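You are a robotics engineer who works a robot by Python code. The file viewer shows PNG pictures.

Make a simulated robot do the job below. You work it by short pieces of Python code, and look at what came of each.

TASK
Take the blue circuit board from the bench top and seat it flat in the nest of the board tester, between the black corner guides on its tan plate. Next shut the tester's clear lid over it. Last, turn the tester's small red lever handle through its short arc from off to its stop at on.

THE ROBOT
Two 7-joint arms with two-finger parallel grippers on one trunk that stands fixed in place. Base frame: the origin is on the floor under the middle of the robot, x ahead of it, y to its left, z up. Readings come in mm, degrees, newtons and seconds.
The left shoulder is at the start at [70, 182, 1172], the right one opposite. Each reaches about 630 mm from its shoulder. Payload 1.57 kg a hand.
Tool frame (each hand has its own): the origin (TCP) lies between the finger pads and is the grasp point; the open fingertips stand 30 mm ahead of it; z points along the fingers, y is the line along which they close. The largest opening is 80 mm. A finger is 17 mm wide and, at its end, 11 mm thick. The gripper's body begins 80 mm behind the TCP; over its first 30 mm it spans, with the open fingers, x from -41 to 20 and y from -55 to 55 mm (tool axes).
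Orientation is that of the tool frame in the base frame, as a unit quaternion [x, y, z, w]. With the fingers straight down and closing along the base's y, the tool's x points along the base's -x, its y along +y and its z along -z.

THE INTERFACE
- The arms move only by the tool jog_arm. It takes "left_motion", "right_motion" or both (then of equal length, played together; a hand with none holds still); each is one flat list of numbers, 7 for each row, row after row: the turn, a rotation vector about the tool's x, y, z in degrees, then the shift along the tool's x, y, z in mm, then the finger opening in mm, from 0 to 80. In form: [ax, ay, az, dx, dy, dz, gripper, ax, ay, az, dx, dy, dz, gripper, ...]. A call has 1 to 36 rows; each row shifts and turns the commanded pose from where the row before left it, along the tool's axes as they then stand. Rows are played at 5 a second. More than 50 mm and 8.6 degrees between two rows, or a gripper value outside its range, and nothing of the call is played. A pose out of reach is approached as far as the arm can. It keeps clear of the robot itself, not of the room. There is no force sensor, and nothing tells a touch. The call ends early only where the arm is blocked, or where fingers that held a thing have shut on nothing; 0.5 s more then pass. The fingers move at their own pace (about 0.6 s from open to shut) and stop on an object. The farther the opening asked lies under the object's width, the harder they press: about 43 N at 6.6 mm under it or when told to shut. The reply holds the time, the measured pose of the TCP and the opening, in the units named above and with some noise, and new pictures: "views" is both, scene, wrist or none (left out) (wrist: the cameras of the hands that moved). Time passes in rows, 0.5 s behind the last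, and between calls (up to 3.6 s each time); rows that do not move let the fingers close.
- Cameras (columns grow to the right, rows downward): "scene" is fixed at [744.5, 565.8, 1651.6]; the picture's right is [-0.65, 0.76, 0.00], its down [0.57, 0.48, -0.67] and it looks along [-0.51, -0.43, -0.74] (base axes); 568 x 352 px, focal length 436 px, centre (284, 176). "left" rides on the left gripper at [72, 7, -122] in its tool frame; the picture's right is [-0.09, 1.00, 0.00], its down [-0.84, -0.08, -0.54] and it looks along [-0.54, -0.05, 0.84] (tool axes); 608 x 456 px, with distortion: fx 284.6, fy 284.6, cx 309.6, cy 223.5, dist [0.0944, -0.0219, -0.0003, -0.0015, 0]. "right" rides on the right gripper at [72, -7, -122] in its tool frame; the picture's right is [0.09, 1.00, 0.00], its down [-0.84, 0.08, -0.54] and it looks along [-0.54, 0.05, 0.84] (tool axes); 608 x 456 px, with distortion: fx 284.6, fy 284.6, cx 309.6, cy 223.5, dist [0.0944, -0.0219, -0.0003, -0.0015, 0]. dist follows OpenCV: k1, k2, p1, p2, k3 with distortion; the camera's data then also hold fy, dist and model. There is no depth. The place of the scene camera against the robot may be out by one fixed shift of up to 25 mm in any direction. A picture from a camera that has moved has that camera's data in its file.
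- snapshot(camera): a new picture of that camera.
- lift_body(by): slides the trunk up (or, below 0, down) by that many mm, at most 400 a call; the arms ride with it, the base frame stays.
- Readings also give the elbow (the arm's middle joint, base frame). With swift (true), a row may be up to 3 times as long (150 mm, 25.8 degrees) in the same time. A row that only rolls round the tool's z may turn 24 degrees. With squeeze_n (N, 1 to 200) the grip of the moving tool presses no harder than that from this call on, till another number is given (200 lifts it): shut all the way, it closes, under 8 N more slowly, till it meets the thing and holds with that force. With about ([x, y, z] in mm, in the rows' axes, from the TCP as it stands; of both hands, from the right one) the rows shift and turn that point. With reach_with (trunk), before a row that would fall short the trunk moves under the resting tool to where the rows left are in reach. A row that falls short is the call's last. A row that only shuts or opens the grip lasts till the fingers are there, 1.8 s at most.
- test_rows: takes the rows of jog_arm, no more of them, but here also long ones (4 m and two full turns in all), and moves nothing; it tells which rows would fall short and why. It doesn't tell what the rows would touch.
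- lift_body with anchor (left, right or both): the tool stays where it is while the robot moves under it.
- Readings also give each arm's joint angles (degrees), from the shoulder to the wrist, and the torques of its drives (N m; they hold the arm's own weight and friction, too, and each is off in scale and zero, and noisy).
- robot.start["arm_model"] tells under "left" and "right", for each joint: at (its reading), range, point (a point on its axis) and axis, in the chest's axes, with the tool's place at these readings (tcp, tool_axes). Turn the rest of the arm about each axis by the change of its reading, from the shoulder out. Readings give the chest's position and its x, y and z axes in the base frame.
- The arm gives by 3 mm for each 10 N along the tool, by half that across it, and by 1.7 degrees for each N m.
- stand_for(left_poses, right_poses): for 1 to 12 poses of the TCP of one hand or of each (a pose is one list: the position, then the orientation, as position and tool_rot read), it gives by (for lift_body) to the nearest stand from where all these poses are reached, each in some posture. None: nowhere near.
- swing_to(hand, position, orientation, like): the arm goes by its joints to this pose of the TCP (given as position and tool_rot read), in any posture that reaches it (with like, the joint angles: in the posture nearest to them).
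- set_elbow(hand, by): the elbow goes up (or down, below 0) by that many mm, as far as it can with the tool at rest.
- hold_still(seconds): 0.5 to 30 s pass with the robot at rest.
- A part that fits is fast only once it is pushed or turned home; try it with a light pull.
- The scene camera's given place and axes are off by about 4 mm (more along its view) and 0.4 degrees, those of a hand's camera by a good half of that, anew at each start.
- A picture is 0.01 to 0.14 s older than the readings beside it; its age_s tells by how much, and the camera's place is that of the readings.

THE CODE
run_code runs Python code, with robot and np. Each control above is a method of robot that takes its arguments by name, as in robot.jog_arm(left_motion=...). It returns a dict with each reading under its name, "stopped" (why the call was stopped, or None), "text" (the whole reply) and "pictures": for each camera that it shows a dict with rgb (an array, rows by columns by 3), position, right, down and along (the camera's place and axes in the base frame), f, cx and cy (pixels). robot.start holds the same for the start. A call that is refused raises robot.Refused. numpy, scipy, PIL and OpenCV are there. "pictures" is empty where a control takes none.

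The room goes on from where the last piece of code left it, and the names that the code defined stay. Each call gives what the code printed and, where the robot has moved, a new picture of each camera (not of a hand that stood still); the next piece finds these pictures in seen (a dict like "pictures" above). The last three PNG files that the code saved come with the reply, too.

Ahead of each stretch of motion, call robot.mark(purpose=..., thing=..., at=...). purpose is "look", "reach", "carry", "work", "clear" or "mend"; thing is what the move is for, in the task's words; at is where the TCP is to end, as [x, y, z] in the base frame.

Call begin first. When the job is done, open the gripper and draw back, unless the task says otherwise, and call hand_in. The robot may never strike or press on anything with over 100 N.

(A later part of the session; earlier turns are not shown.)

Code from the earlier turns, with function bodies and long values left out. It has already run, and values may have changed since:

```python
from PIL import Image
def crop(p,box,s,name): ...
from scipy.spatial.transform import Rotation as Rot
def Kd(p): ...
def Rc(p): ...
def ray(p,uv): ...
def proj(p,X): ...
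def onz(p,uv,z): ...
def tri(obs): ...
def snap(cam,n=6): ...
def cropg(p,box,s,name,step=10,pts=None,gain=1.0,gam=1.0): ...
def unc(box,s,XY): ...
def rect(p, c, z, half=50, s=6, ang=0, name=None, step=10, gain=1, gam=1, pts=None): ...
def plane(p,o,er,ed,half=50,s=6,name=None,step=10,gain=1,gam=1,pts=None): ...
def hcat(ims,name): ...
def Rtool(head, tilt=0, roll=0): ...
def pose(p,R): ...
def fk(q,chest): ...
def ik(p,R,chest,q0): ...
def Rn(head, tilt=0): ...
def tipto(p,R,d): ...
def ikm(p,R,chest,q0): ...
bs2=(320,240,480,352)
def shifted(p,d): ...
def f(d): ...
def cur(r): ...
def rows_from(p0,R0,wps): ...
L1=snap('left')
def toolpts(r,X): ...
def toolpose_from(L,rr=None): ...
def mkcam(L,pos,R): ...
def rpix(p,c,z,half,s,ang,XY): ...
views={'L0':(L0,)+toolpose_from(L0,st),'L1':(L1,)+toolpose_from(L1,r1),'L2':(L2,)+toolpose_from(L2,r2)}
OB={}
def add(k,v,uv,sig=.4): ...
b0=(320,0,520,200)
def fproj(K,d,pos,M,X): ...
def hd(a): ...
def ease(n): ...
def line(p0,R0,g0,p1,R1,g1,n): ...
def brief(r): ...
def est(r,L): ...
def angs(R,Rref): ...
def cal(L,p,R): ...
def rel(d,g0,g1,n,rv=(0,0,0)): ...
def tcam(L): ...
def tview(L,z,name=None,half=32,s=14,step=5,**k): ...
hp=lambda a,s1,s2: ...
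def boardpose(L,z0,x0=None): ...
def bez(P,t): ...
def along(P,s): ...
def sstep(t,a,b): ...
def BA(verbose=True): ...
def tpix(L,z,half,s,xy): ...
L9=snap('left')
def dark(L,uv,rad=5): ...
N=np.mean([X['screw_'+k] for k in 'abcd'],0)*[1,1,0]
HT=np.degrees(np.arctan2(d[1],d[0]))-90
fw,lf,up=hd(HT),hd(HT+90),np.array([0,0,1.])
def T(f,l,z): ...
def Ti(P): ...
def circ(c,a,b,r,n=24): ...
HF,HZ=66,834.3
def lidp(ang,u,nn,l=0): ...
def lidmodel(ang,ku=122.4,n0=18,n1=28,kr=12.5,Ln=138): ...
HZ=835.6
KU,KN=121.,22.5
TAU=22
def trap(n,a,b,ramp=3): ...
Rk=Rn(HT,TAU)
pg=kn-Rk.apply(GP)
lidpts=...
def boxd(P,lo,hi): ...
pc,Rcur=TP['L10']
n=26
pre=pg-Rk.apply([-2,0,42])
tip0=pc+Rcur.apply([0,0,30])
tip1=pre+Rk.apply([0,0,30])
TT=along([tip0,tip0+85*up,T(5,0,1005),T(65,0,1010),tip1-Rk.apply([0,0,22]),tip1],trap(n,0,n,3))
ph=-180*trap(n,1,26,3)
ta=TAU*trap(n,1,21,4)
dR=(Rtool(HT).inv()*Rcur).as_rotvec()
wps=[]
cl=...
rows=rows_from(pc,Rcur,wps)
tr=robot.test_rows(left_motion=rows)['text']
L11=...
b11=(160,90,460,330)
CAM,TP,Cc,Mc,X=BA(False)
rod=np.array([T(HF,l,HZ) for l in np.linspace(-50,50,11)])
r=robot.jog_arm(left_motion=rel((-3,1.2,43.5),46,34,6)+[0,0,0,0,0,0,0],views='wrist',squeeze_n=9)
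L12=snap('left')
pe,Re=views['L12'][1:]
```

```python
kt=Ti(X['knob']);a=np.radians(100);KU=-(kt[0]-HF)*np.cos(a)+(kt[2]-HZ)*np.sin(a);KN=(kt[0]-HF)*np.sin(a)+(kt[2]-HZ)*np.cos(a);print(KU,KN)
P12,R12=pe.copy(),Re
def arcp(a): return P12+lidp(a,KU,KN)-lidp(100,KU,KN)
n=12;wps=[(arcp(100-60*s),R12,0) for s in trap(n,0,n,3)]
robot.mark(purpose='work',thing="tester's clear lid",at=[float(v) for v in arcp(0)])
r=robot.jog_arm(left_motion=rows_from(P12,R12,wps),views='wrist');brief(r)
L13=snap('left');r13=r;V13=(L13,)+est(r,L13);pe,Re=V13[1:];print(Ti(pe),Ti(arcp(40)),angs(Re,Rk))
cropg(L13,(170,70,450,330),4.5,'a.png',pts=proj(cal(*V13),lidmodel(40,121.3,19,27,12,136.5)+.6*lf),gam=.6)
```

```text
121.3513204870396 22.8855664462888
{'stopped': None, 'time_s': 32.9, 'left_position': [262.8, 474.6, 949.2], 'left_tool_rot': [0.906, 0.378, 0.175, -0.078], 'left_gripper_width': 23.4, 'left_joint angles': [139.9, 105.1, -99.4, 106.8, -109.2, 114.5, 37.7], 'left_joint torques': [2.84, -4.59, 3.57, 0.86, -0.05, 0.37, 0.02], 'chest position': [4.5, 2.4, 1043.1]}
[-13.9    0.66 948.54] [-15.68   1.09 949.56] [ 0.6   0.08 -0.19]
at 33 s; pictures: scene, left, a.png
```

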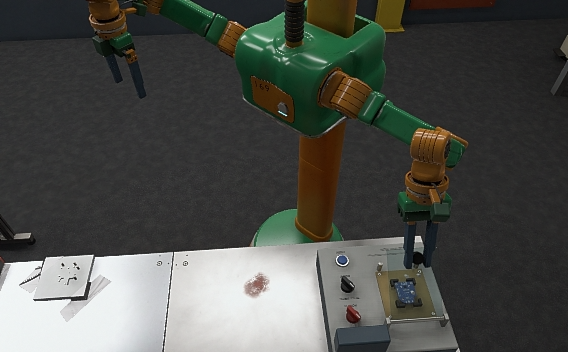

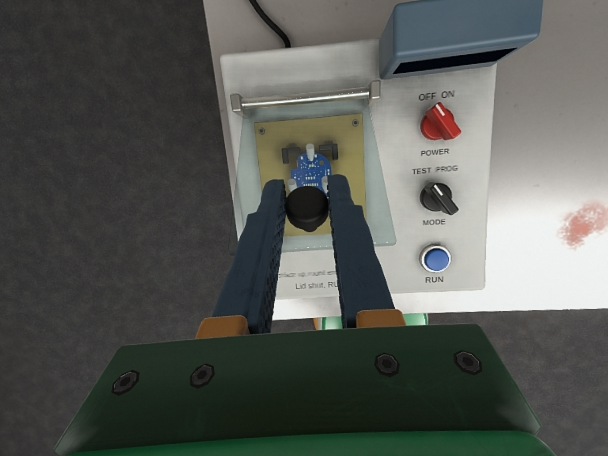

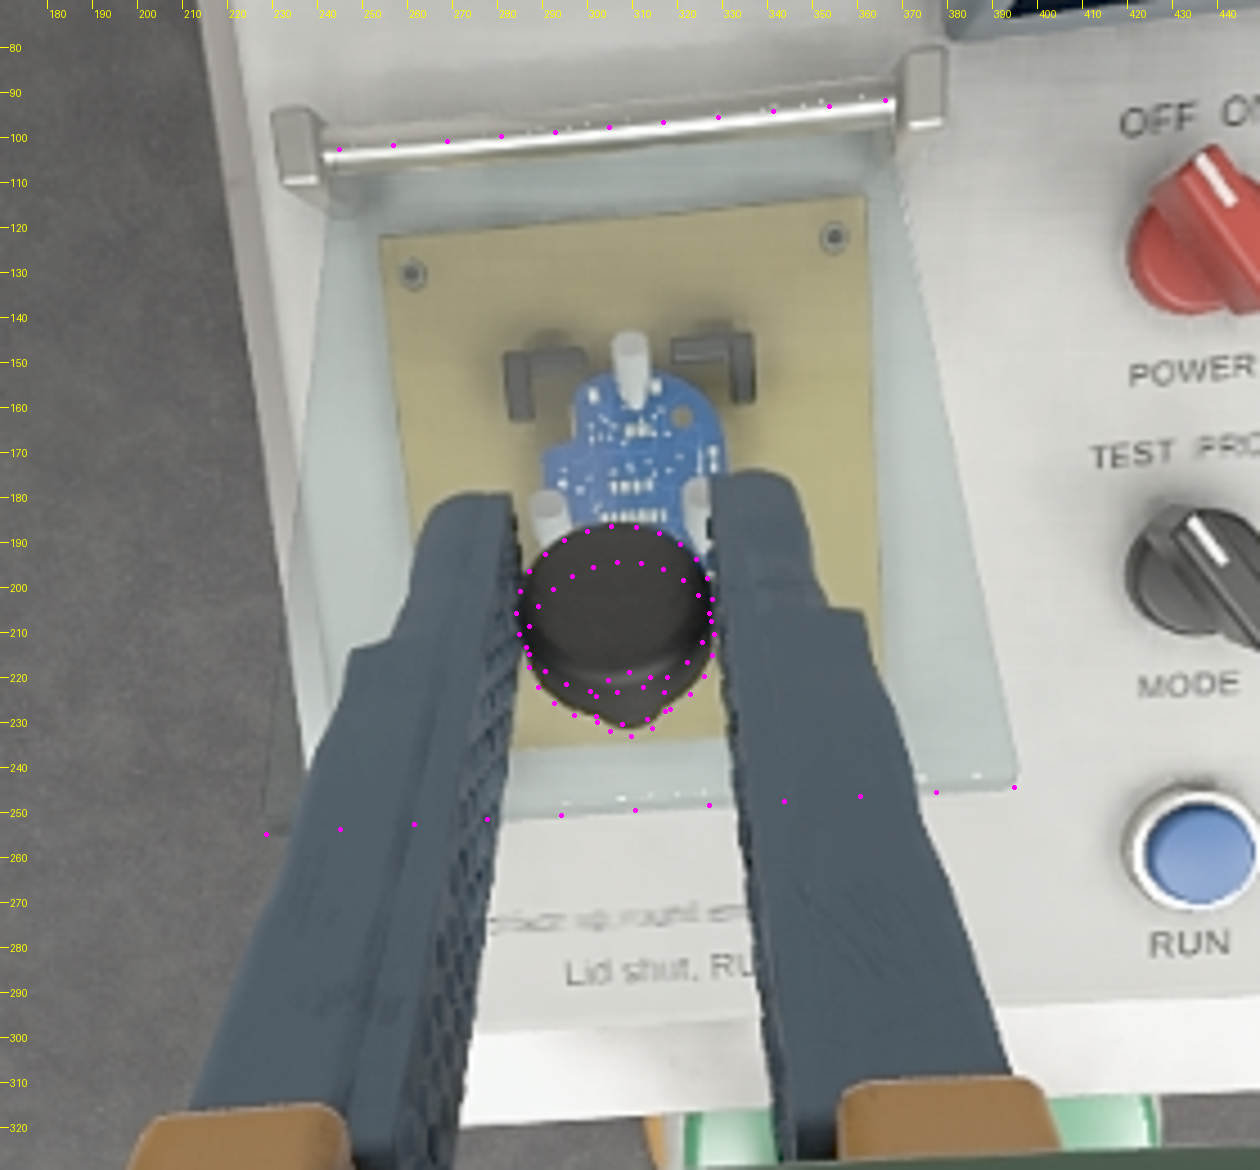

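```python
ims=[]
for c in (cal(*V13),CAM['L1'],CAM['L0']):
    im=rect(c,T(-92,0,0),805,60,12,ang=HT,step=0).crop((0,540,1440,960)).convert('L')
    a=np.array(im).astype(float);m=np.percentile(a,75);ims.append(np.clip((a-m+70)*3,0,255).astype(np.uint8))
Image.fromarray(np.vstack(ims)).save('a.png')
a=Image.fromarray(L1['rgb']).crop((285,290,320,335)).resize((35*16,45*16),Image.LANCZOS).rotate(-72,expand=True);a.save('b.png')
```

```text
at 33 s; pictures: a.png, b.png
```

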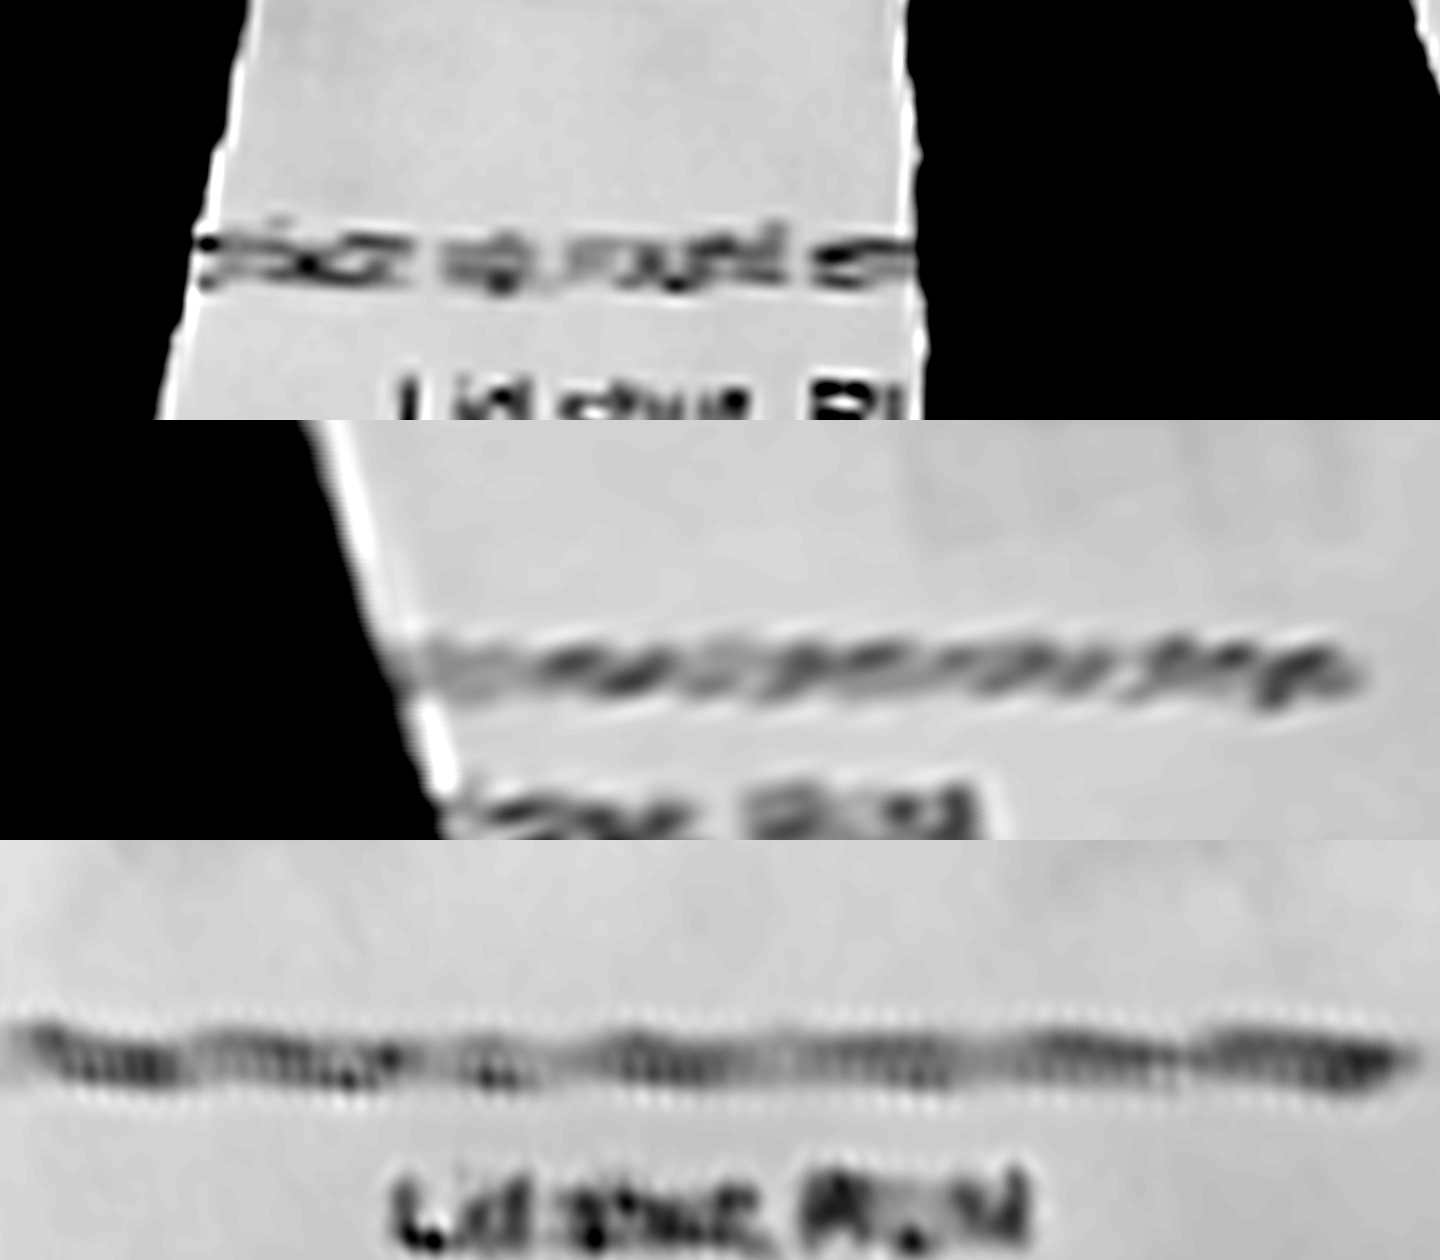

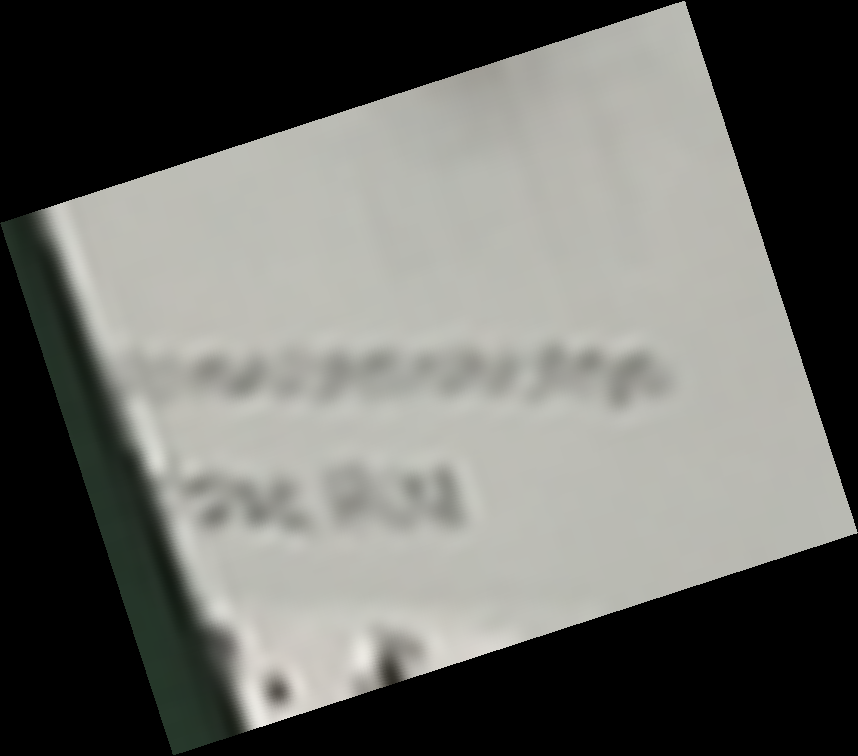

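```python
n=10;wps=[(arcp(40-40.6*s)-1.0*s*fw,R12,0) for s in ease(n)]
rows=rows_from(arcp(40),R12,wps);tr=robot.test_rows(left_motion=rows)['text'];print(tr)
if 'every row' in tr:
    r=robot.jog_arm(left_motion=rows,views='wrist');brief(r)
    L14=snap('left');r14=r;V14=(L14,)+est(r,L14);pe,Re=V14[1:];print(Ti(pe),Ti(arcp(0)),angs(Re,Rk))
    cropg(L14,(130,0,480,330),4,'a.png',pts=proj(cal(*V14),lidmodel(0,121.3,19,27,12,136.5)+.6*lf),gam=.8)
```

```text
every row is in reach
{'stopped': None, 'time_s': 35.2, 'left_position': [233.0, 443.7, 875.2], 'left_tool_rot': [0.905, 0.377, 0.179, -0.079], 'left_gripper_width': 23.5, 'left_joint angles': [115.2, 121.9, -95.0, 127.5, -108.5, 96.4, 47.0], 'left_joint torques': [-0.87, -0.87, 1.4, 2.05, 1.29, 0.77, 0.02], 'chest position': [4.0, 5.0, 1043.2]}
[-57.08   0.31 875.56] [-58.78   1.09 876.91] [ 0.54  0.53 -0.11]
at 35 s; pictures: scene, left, a.png
```

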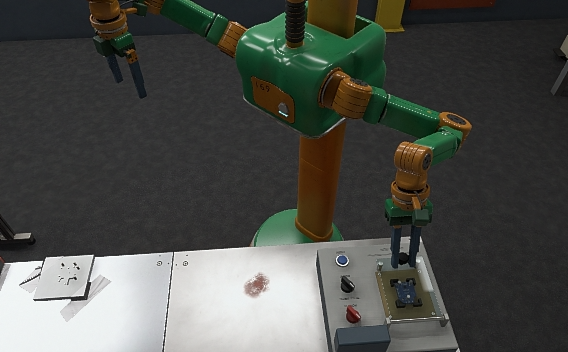

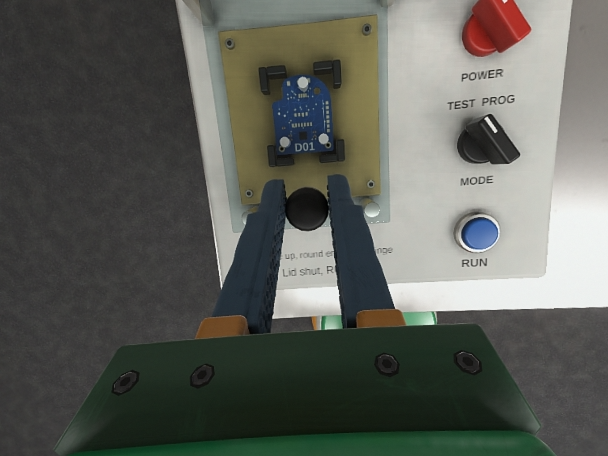

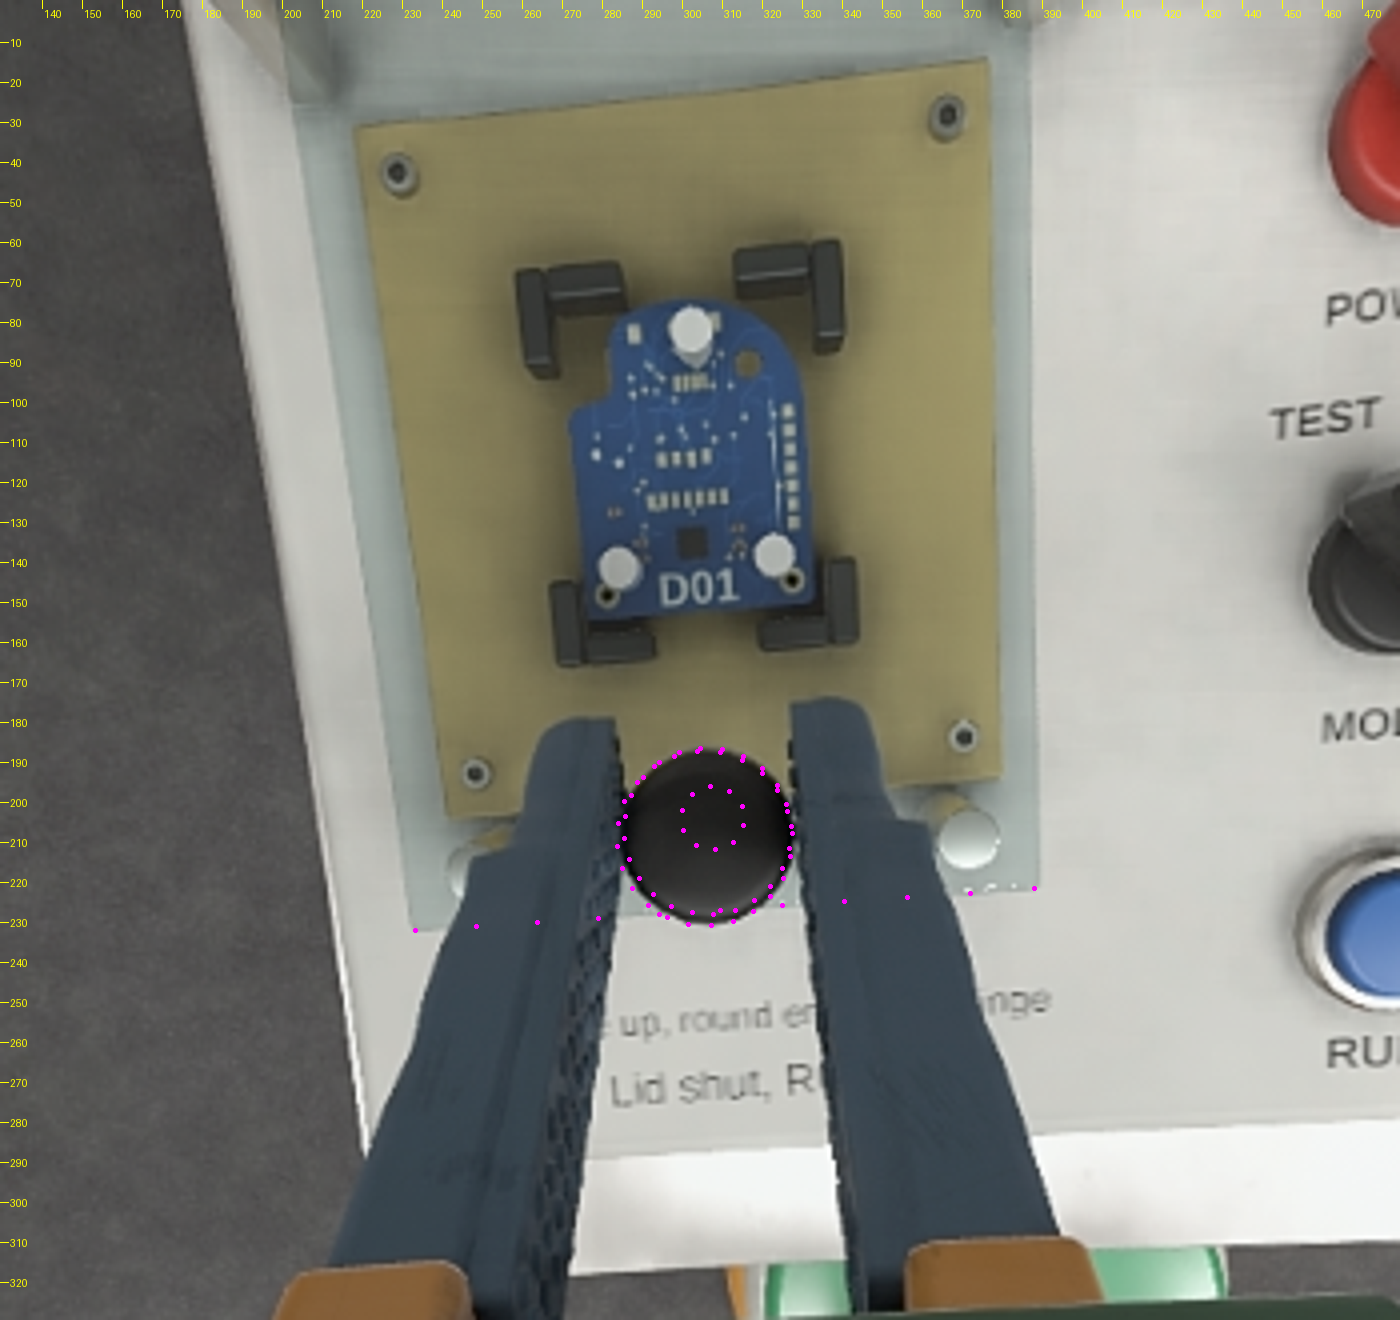

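```python
views['L13']=V13;views['L14']=V14
b13=(170,70,450,330);b14=(130,0,480,330)
for k,xy in {'screw_c':(834.5,237),'screw_d':(412,274),'mark':(1215,180)}.items(): add(k,'L13',unc(b13,4.5,xy),.3)
for k,xy in {'screw_c':(948,115.5),'screw_d':(398,173),'screw_a':(964,738),'screw_b':(475.5,774),'n1':(607.5,595.5),'n2':(792.5,580)}.items(): add(k,'L14',unc(b14,4,xy),.2)
CAM,TP,Cc,Mc,X=BA(False)
for k in('n1','n2','n3','mark','bluebtn','ped_a'):print(k,Ti(X[k]),{v:np.round(proj(CAM[v],X[k])-o[0],1).tolist() for v,o in OB[k].items()})
pe,Re=TP['L14'];pc=pe-[0,0,2.];Rh=Rn(HT+35,0);n=14
tip0=pc+Re.apply([0,0,30]);tip1=T(39.7,-114.2,843)
TT=along([tip0,tip0+55*up-5*fw,tip0+55*up+8*(fw-lf),tip1+60*up,tip1],ease(n))
rv=(Re.inv()*Rh).as_rotvec();t=np.arange(1,n+1)/n
wps=[(pc,Re,36)]
for tp_,s,s2 in zip(TT,sstep(t,.15,.95),sstep(t,.35,.8)):
    R=Re*Rot.from_rotvec(rv*s);wps.append((tp_-R.apply([0,0,30]),R,36-12*s2))
print([Ti(p).round().tolist() for p in TT])
rows=rows_from(pc,Re,wps)
tr=robot.test_rows(left_motion=rows+[0,0,0,0,0,25,24]+[0,0,20,0,0,0,24]*4)['text'];print(tr)
if 'every row' in tr:
    robot.mark(purpose='clear',thing="tester's clear lid",at=[float(v) for v in pc])
    robot.jog_arm(left_motion=rows[:7])
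    robot.mark(purpose='reach',thing="small red lever handle",at=[float(v) for v in T(39.7,-114.2,848)])
    r=robot.jog_arm(left_motion=rows[7:],views='wrist');brief(r)
    L15=snap('left');r15=r;V15=(L15,)+est(r,L15);pe,Re=V15[1:];print(Ti(pe),angs(Re,Rh))
    hcat([tview(L15,pe[2]-832.6,half=35,s=10),tview(L15,pe[2]-812,half=35,s=10)],'a.png')
```

```text
n1 [-18.96  16.53 820.03] {'L10': [-0.1, -0.0], 'L11': [0.2, -0.0], 'L14': [-0.2, -0.0]}
n2 [-18.96 -14.51 820.27] {'L10': [0.0, 0.0], 'L11': [-0.1, -0.0], 'L14': [0.1, 0.0]}
n3 [ 20.33   1.04 820.37] {'L10': [-0.0, 0.0], 'L11': [-0.0, -0.0]}
mark [  47.51 -108.9   832.62] {'L11': [0.1, 0.2], 'L9': [0.3, 0.1], 'S': [-0.0, 0.2], 'L13': [0.2, 0.1]}
bluebtn [ -87.25 -114.11  814.96] {'S': [0.0, 0.1], 'L0': [-0.0, 0.0], 'L1': [0.0, 0.0]}
ped_a [-19.19 -12.36 818.2 ] {'S': [-0.3, 0.3], 'L0': [-0.1, 0.0], 'L1': [0.9, 0.9], 'L7': [-0.0, 0.0]}
[[-46.0, 1.0, 849.0], [-46.0, 1.0, 857.0], [-46.0, -1.0, 869.0], [-42.0, -7.0, 883.0], [-32.0, -20.0, 892.0], [-19.0, -36.0, 894.0], [-6.0, -52.0, 893.0], [6.0, -69.0, 890.0], [18.0, -85.0, 884.0], [28.0, -98.0, 875.0], [35.0, -108.0, 865.0], [39.0, -113.0, 854.0], [40.0, -114.0, 846.0], [40.0, -114.0, 843.0]]
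every row is in reach
{'stopped': None, 'time_s': 40.1, 'left_position': [380.2, 427.8, 873.6], 'left_tool_rot': [0.766, 0.643, -0.003, 0.002], 'left_gripper_width': 23.6, 'left_joint angles': [95.2, 63.0, -84.8, 51.2, -93.9, 99.2, 68.2], 'left_joint torques': [6.71, 0.14, 2.21, 0.78, -0.02, -0.04, 0.04], 'chest position': [2.7, 1.4, 1040.7]}
[  36.65 -115.76  873.24] [ 0.04 -0.48 -0.09]
at 40 s; pictures: scene, left, a.png
```

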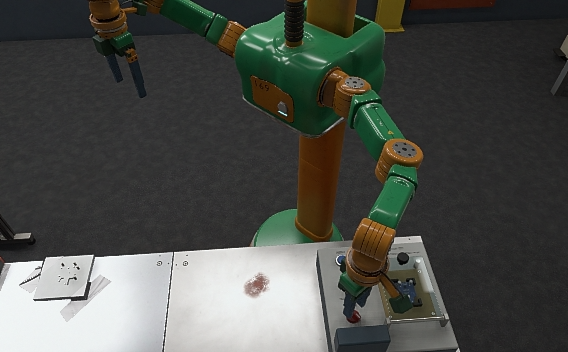

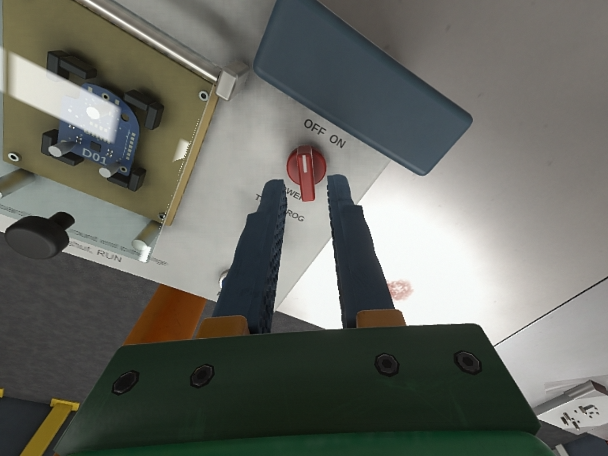

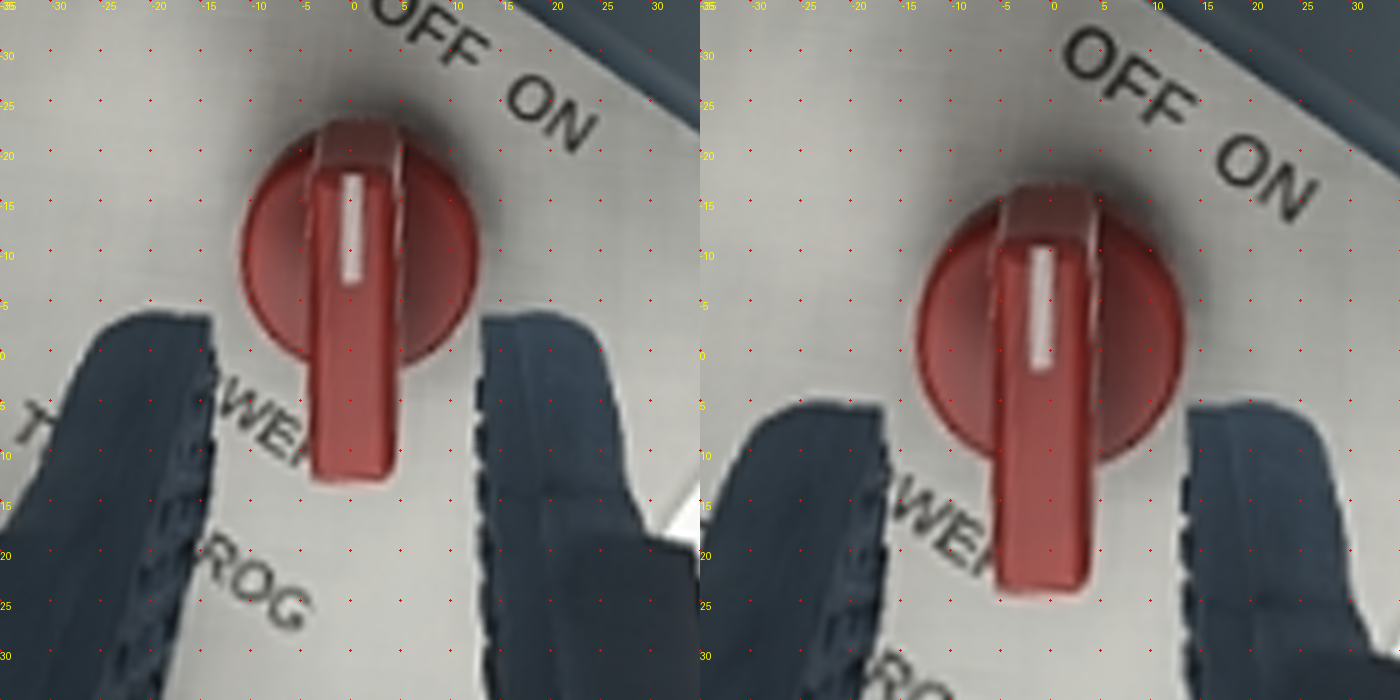

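```python
r=robot.jog_arm(left_motion=rel((2.2,0.25,23),24,18,4,rv=(0,.2,0))+[0,0,0,0,0,0,0],views='wrist',squeeze_n=25);brief(r)
L16=snap('left');r16=r;V16=(L16,)+est(r,L16);pe,Re=V16[1:];print(Ti(pe),angs(Re,Rh))
hcat([tview(L16,pe[2]-832.6,half=35,s=10),tview(L16,pe[2]-812,half=35,s=10)],'a.png')
```

```text
{'stopped': None, 'time_s': 42.9, 'left_position': [381.5, 432.4, 850.4], 'left_tool_rot': [0.766, 0.643, -0.003, 0.002], 'left_gripper_width': 8.8, 'left_joint angles': [91.1, 64.0, -84.9, 52.4, -93.0, 95.0, 68.3], 'left_joint torques': [6.09, 0.06, 1.95, -0.03, 0.16, 0.41, 0.01], 'chest position': [3.7, 1.4, 1041.6]}
[  40.4  -113.23  849.86] [ 0.05 -0.36 -0.02]
at 43 s; pictures: scene, left, a.png
```

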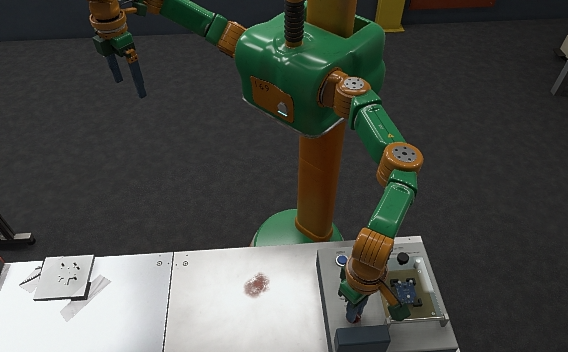

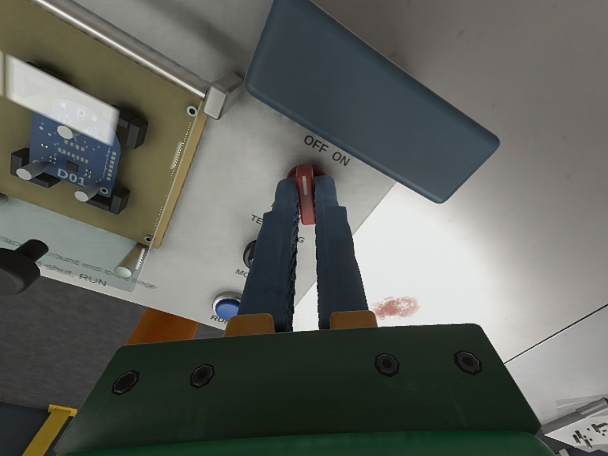

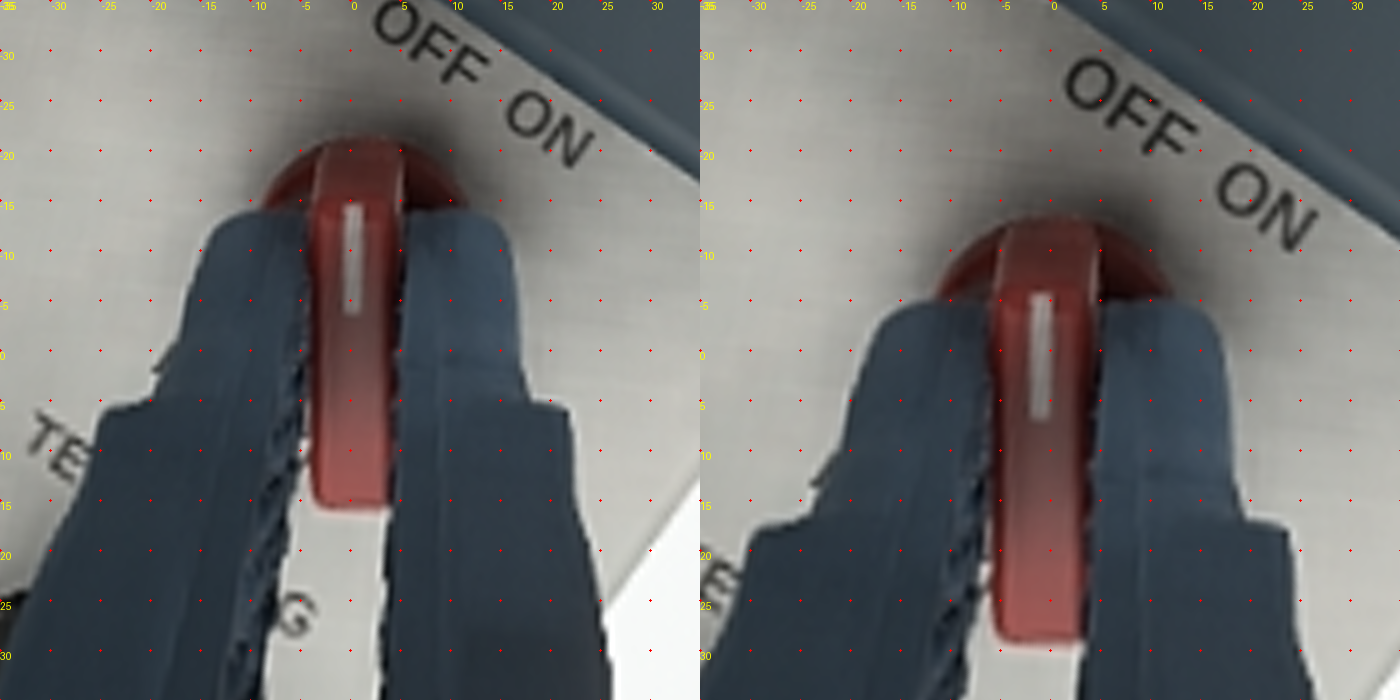

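```python
robot.mark(purpose='work',thing="small red lever handle",at=[float(v) for v in pe])
r=robot.jog_arm(left_motion=rel((-0.3,0,0),0,0,8,rv=(0,0,56)),views='wrist');brief(r)
L17=snap('left');r17=r;V17=(L17,)+est(r,L17);pe,Re=V17[1:];print(Ti(pe),angs(Re,Rh))
hcat([tview(L17,pe[2]-832.6,half=35,s=10),rect(cal(*V17),T(39.7,-114.2,0),832.6,35,10,ang=HT)],'a.png')
```

```text
{'stopped': None, 'time_s': 44.8, 'left_position': [381.7, 431.3, 850.7], 'left_tool_rot': [0.979, 0.206, -0.003, 0.001], 'left_gripper_width': 8.8, 'left_joint angles': [90.7, 63.4, -84.2, 51.4, -93.6, 95.4, 11.7], 'left_joint torques': [6.9, 1.76, 2.49, 0.3, -0.32, 0.18, -0.01], 'chest position': [3.9, 0.9, 1041.8]}
[  40.25 -114.21  850.23] [ 0.17 -0.39 56.18]
at 45 s; pictures: scene, left, a.png
```

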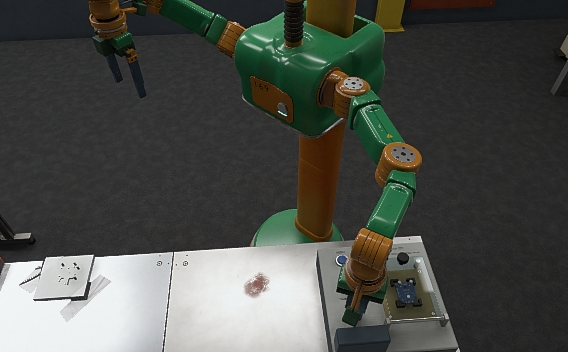

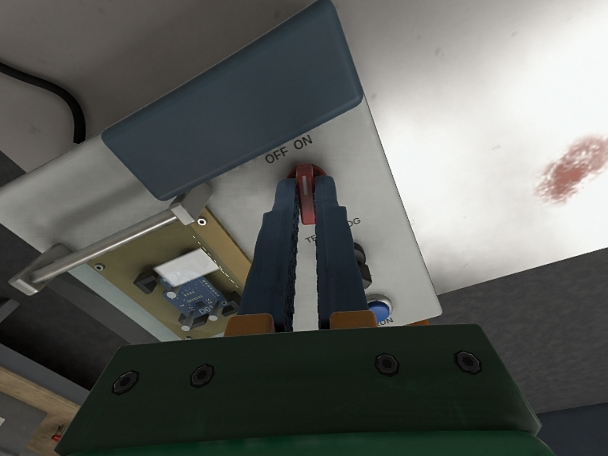

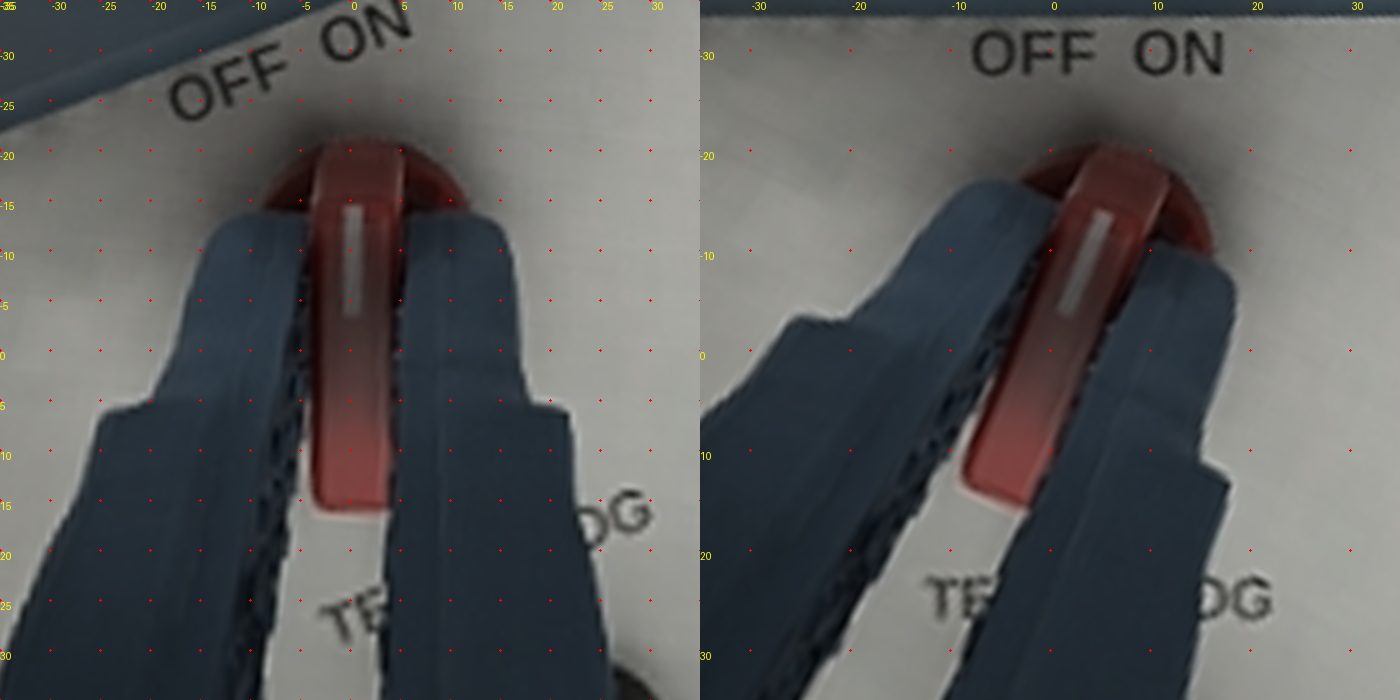

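```python
r=robot.jog_arm(left_motion=rel((0,0,0),0,0,4,rv=(0,0,17.5)),views='wrist');brief(r)
L18=snap('left');r18=r;V18=(L18,)+est(r,L18);pe,Re=V18[1:];print(Ti(pe),angs(Re,Rh))
hcat([tview(L18,pe[2]-832.6,half=35,s=10),rect(cal(*V18),T(39.7,-114.2,0),832.6,35,10,ang=HT)],'a.png')
```

```text
{'stopped': None, 'time_s': 45.9, 'left_position': [381.7, 431.0, 850.7], 'left_tool_rot': [0.998, 0.066, -0.004, 0.001], 'left_gripper_width': 9.3, 'left_joint angles': [90.7, 63.8, -84.0, 52.3, -93.7, 95.5, -4.2], 'left_joint torques': [6.93, 1.05, 2.0, -0.05, -0.44, 0.58, -0.49], 'chest position': [5.9, -0.7, 1041.0]}
[  40.21 -115.09  850.38] [ 0.23 -0.42 72.44]
at 46 s; pictures: scene, left, a.png
```

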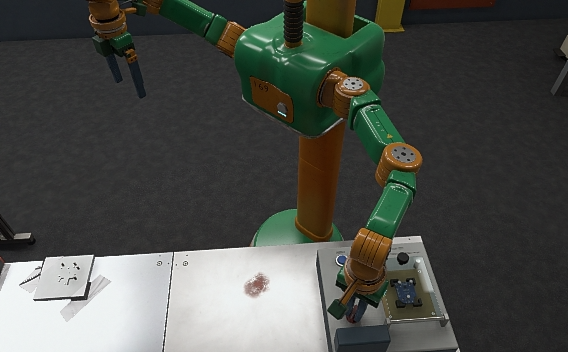

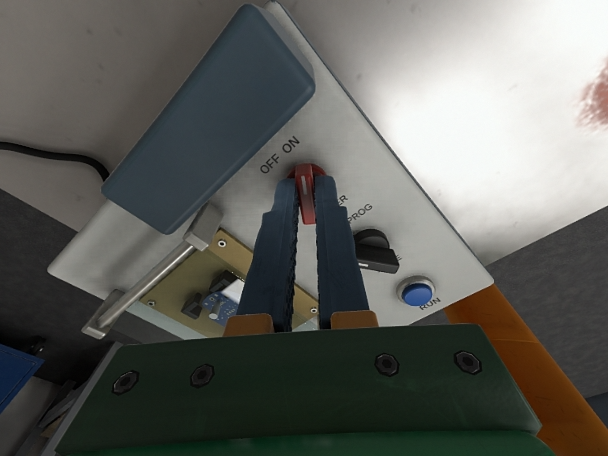

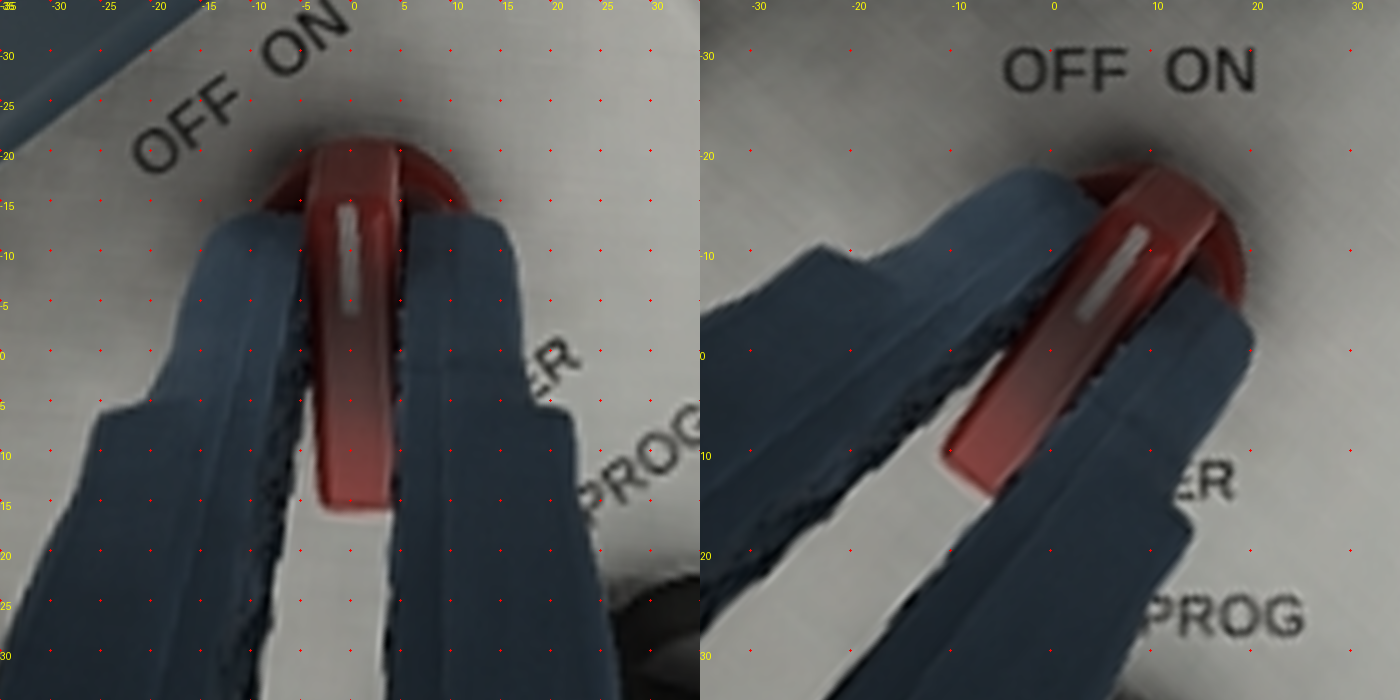

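```python
end=pe+[0,0,85]-45*fw-20*lf
PP=along([pe,pe+55*up,pe+85*up,end],ease(8))
rows=rows_from(pe,Re,[(pe,Re,26)]+[(p,Re,26+24*s) for p,s in zip(PP,sstep(np.arange(1,9)/8,.35,1))])
tr=robot.test_rows(left_motion=rows)['text'];print(tr)
if 'every row' in tr:
    robot.mark(purpose='clear',thing="small red lever handle",at=[float(v) for v in end])
    r=robot.jog_arm(left_motion=rows,views='wrist');brief(r)
    L19=snap('left');S19=snap('scene');V19=(L19,)+est(r,L19);c=cal(*V19)
    hcat([rect(c,T(39.7,-114.2,0),832.6,35,10,ang=HT),rect(dict(CAM['S'],rgb=S19['rgb']),N,820,35,10,ang=HT,gam=.6)],'a.png')
    Md=lidmodel(0,121.3,19,27,12,136.5)+.6*lf
    cropg(S19,(310,220,480,352),8,'b.png',pts=proj(CAM['S'],Md),gam=.8)
    cropg(L15,(0,0,260,290),4,'c.png',pts=proj(cal(*V15),Md),gam=.8)
```

```text
every row is in reach
{'stopped': None, 'time_s': 49.4, 'left_position': [362.3, 383.7, 937.5], 'left_tool_rot': [0.998, 0.057, 0.0, 0.001], 'left_gripper_width': 50.9, 'left_joint angles': [106.9, 66.9, -84.9, 70.6, -90.4, 111.6, 10.4], 'left_joint torques': [5.38, -1.48, 2.48, 0.26, -0.01, -0.06, 0.01], 'chest position': [2.7, 0.1, 1040.4]}
at 49 s; pictures: scene, left, a.png, b.png, c.png
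```

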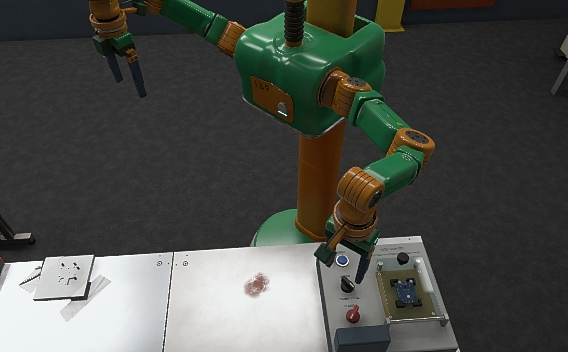

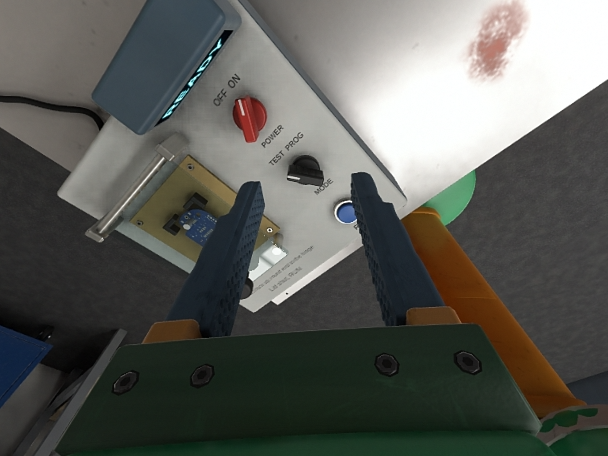

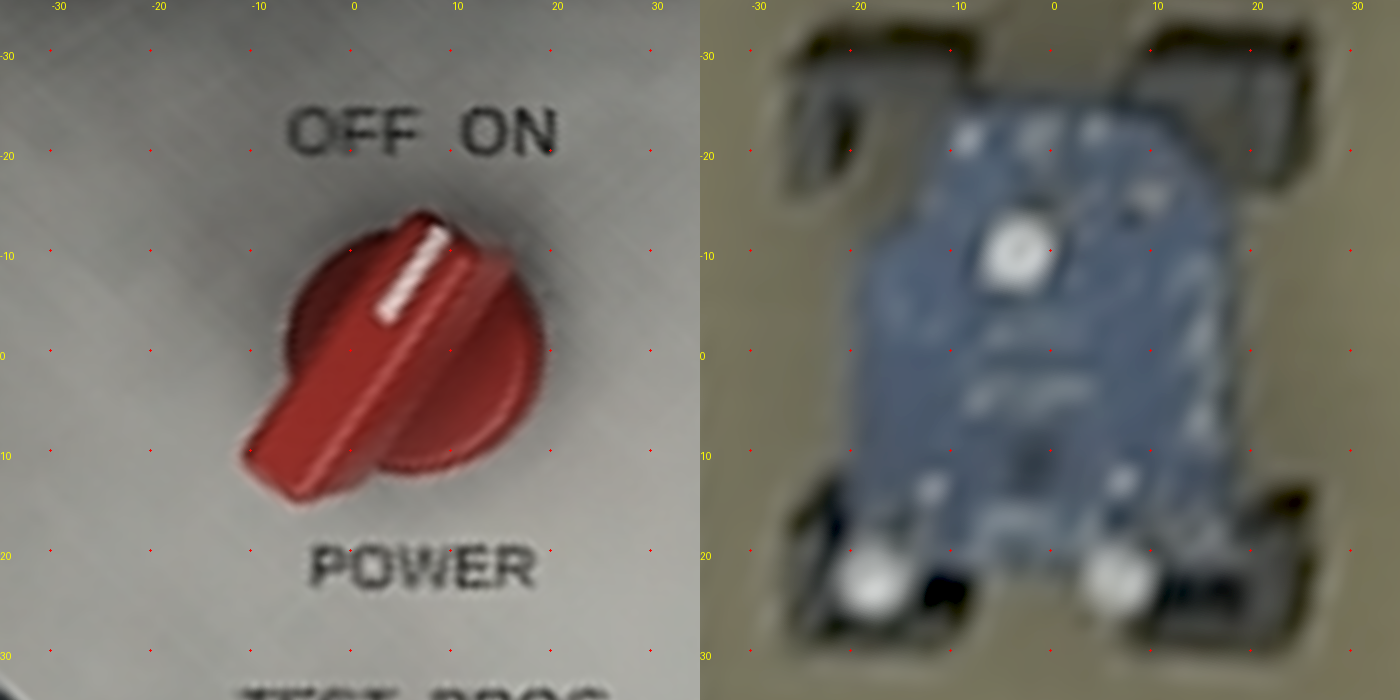

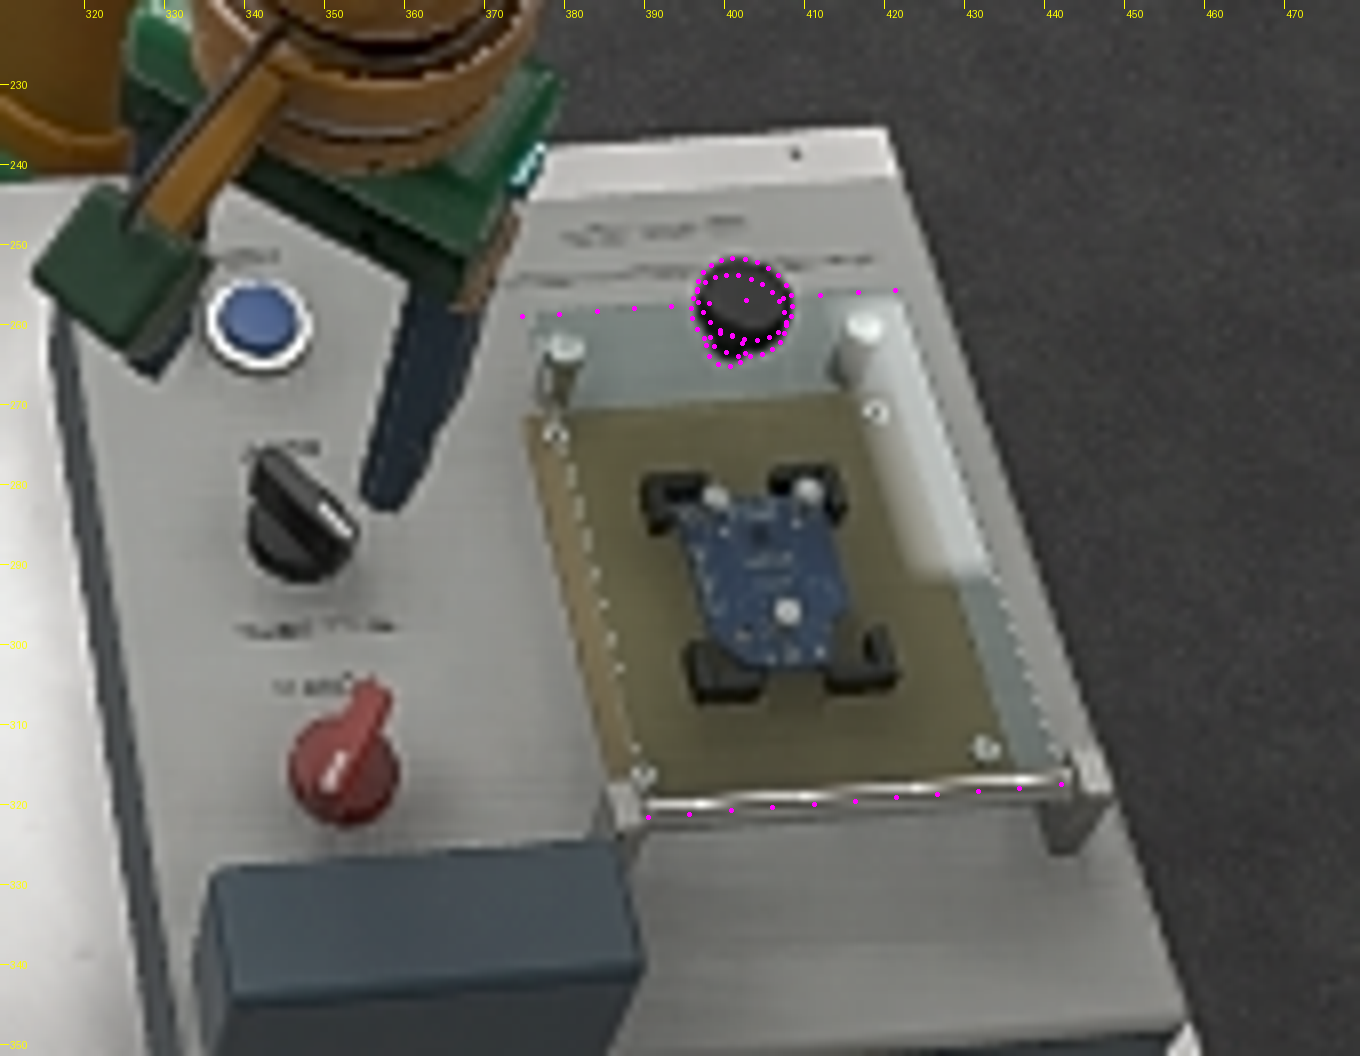

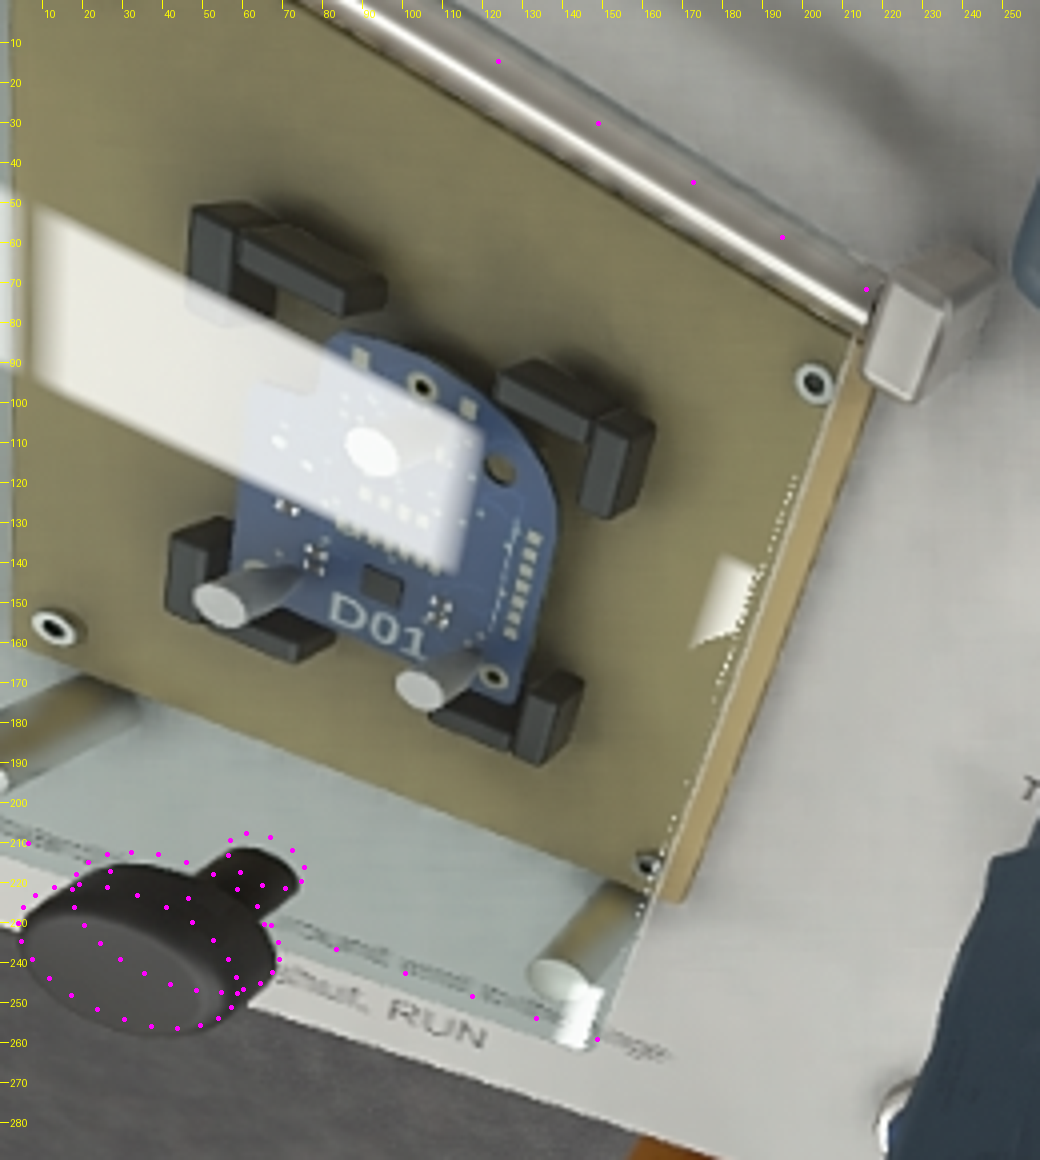

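Request:
hand_in()

```text
Handed in.
```

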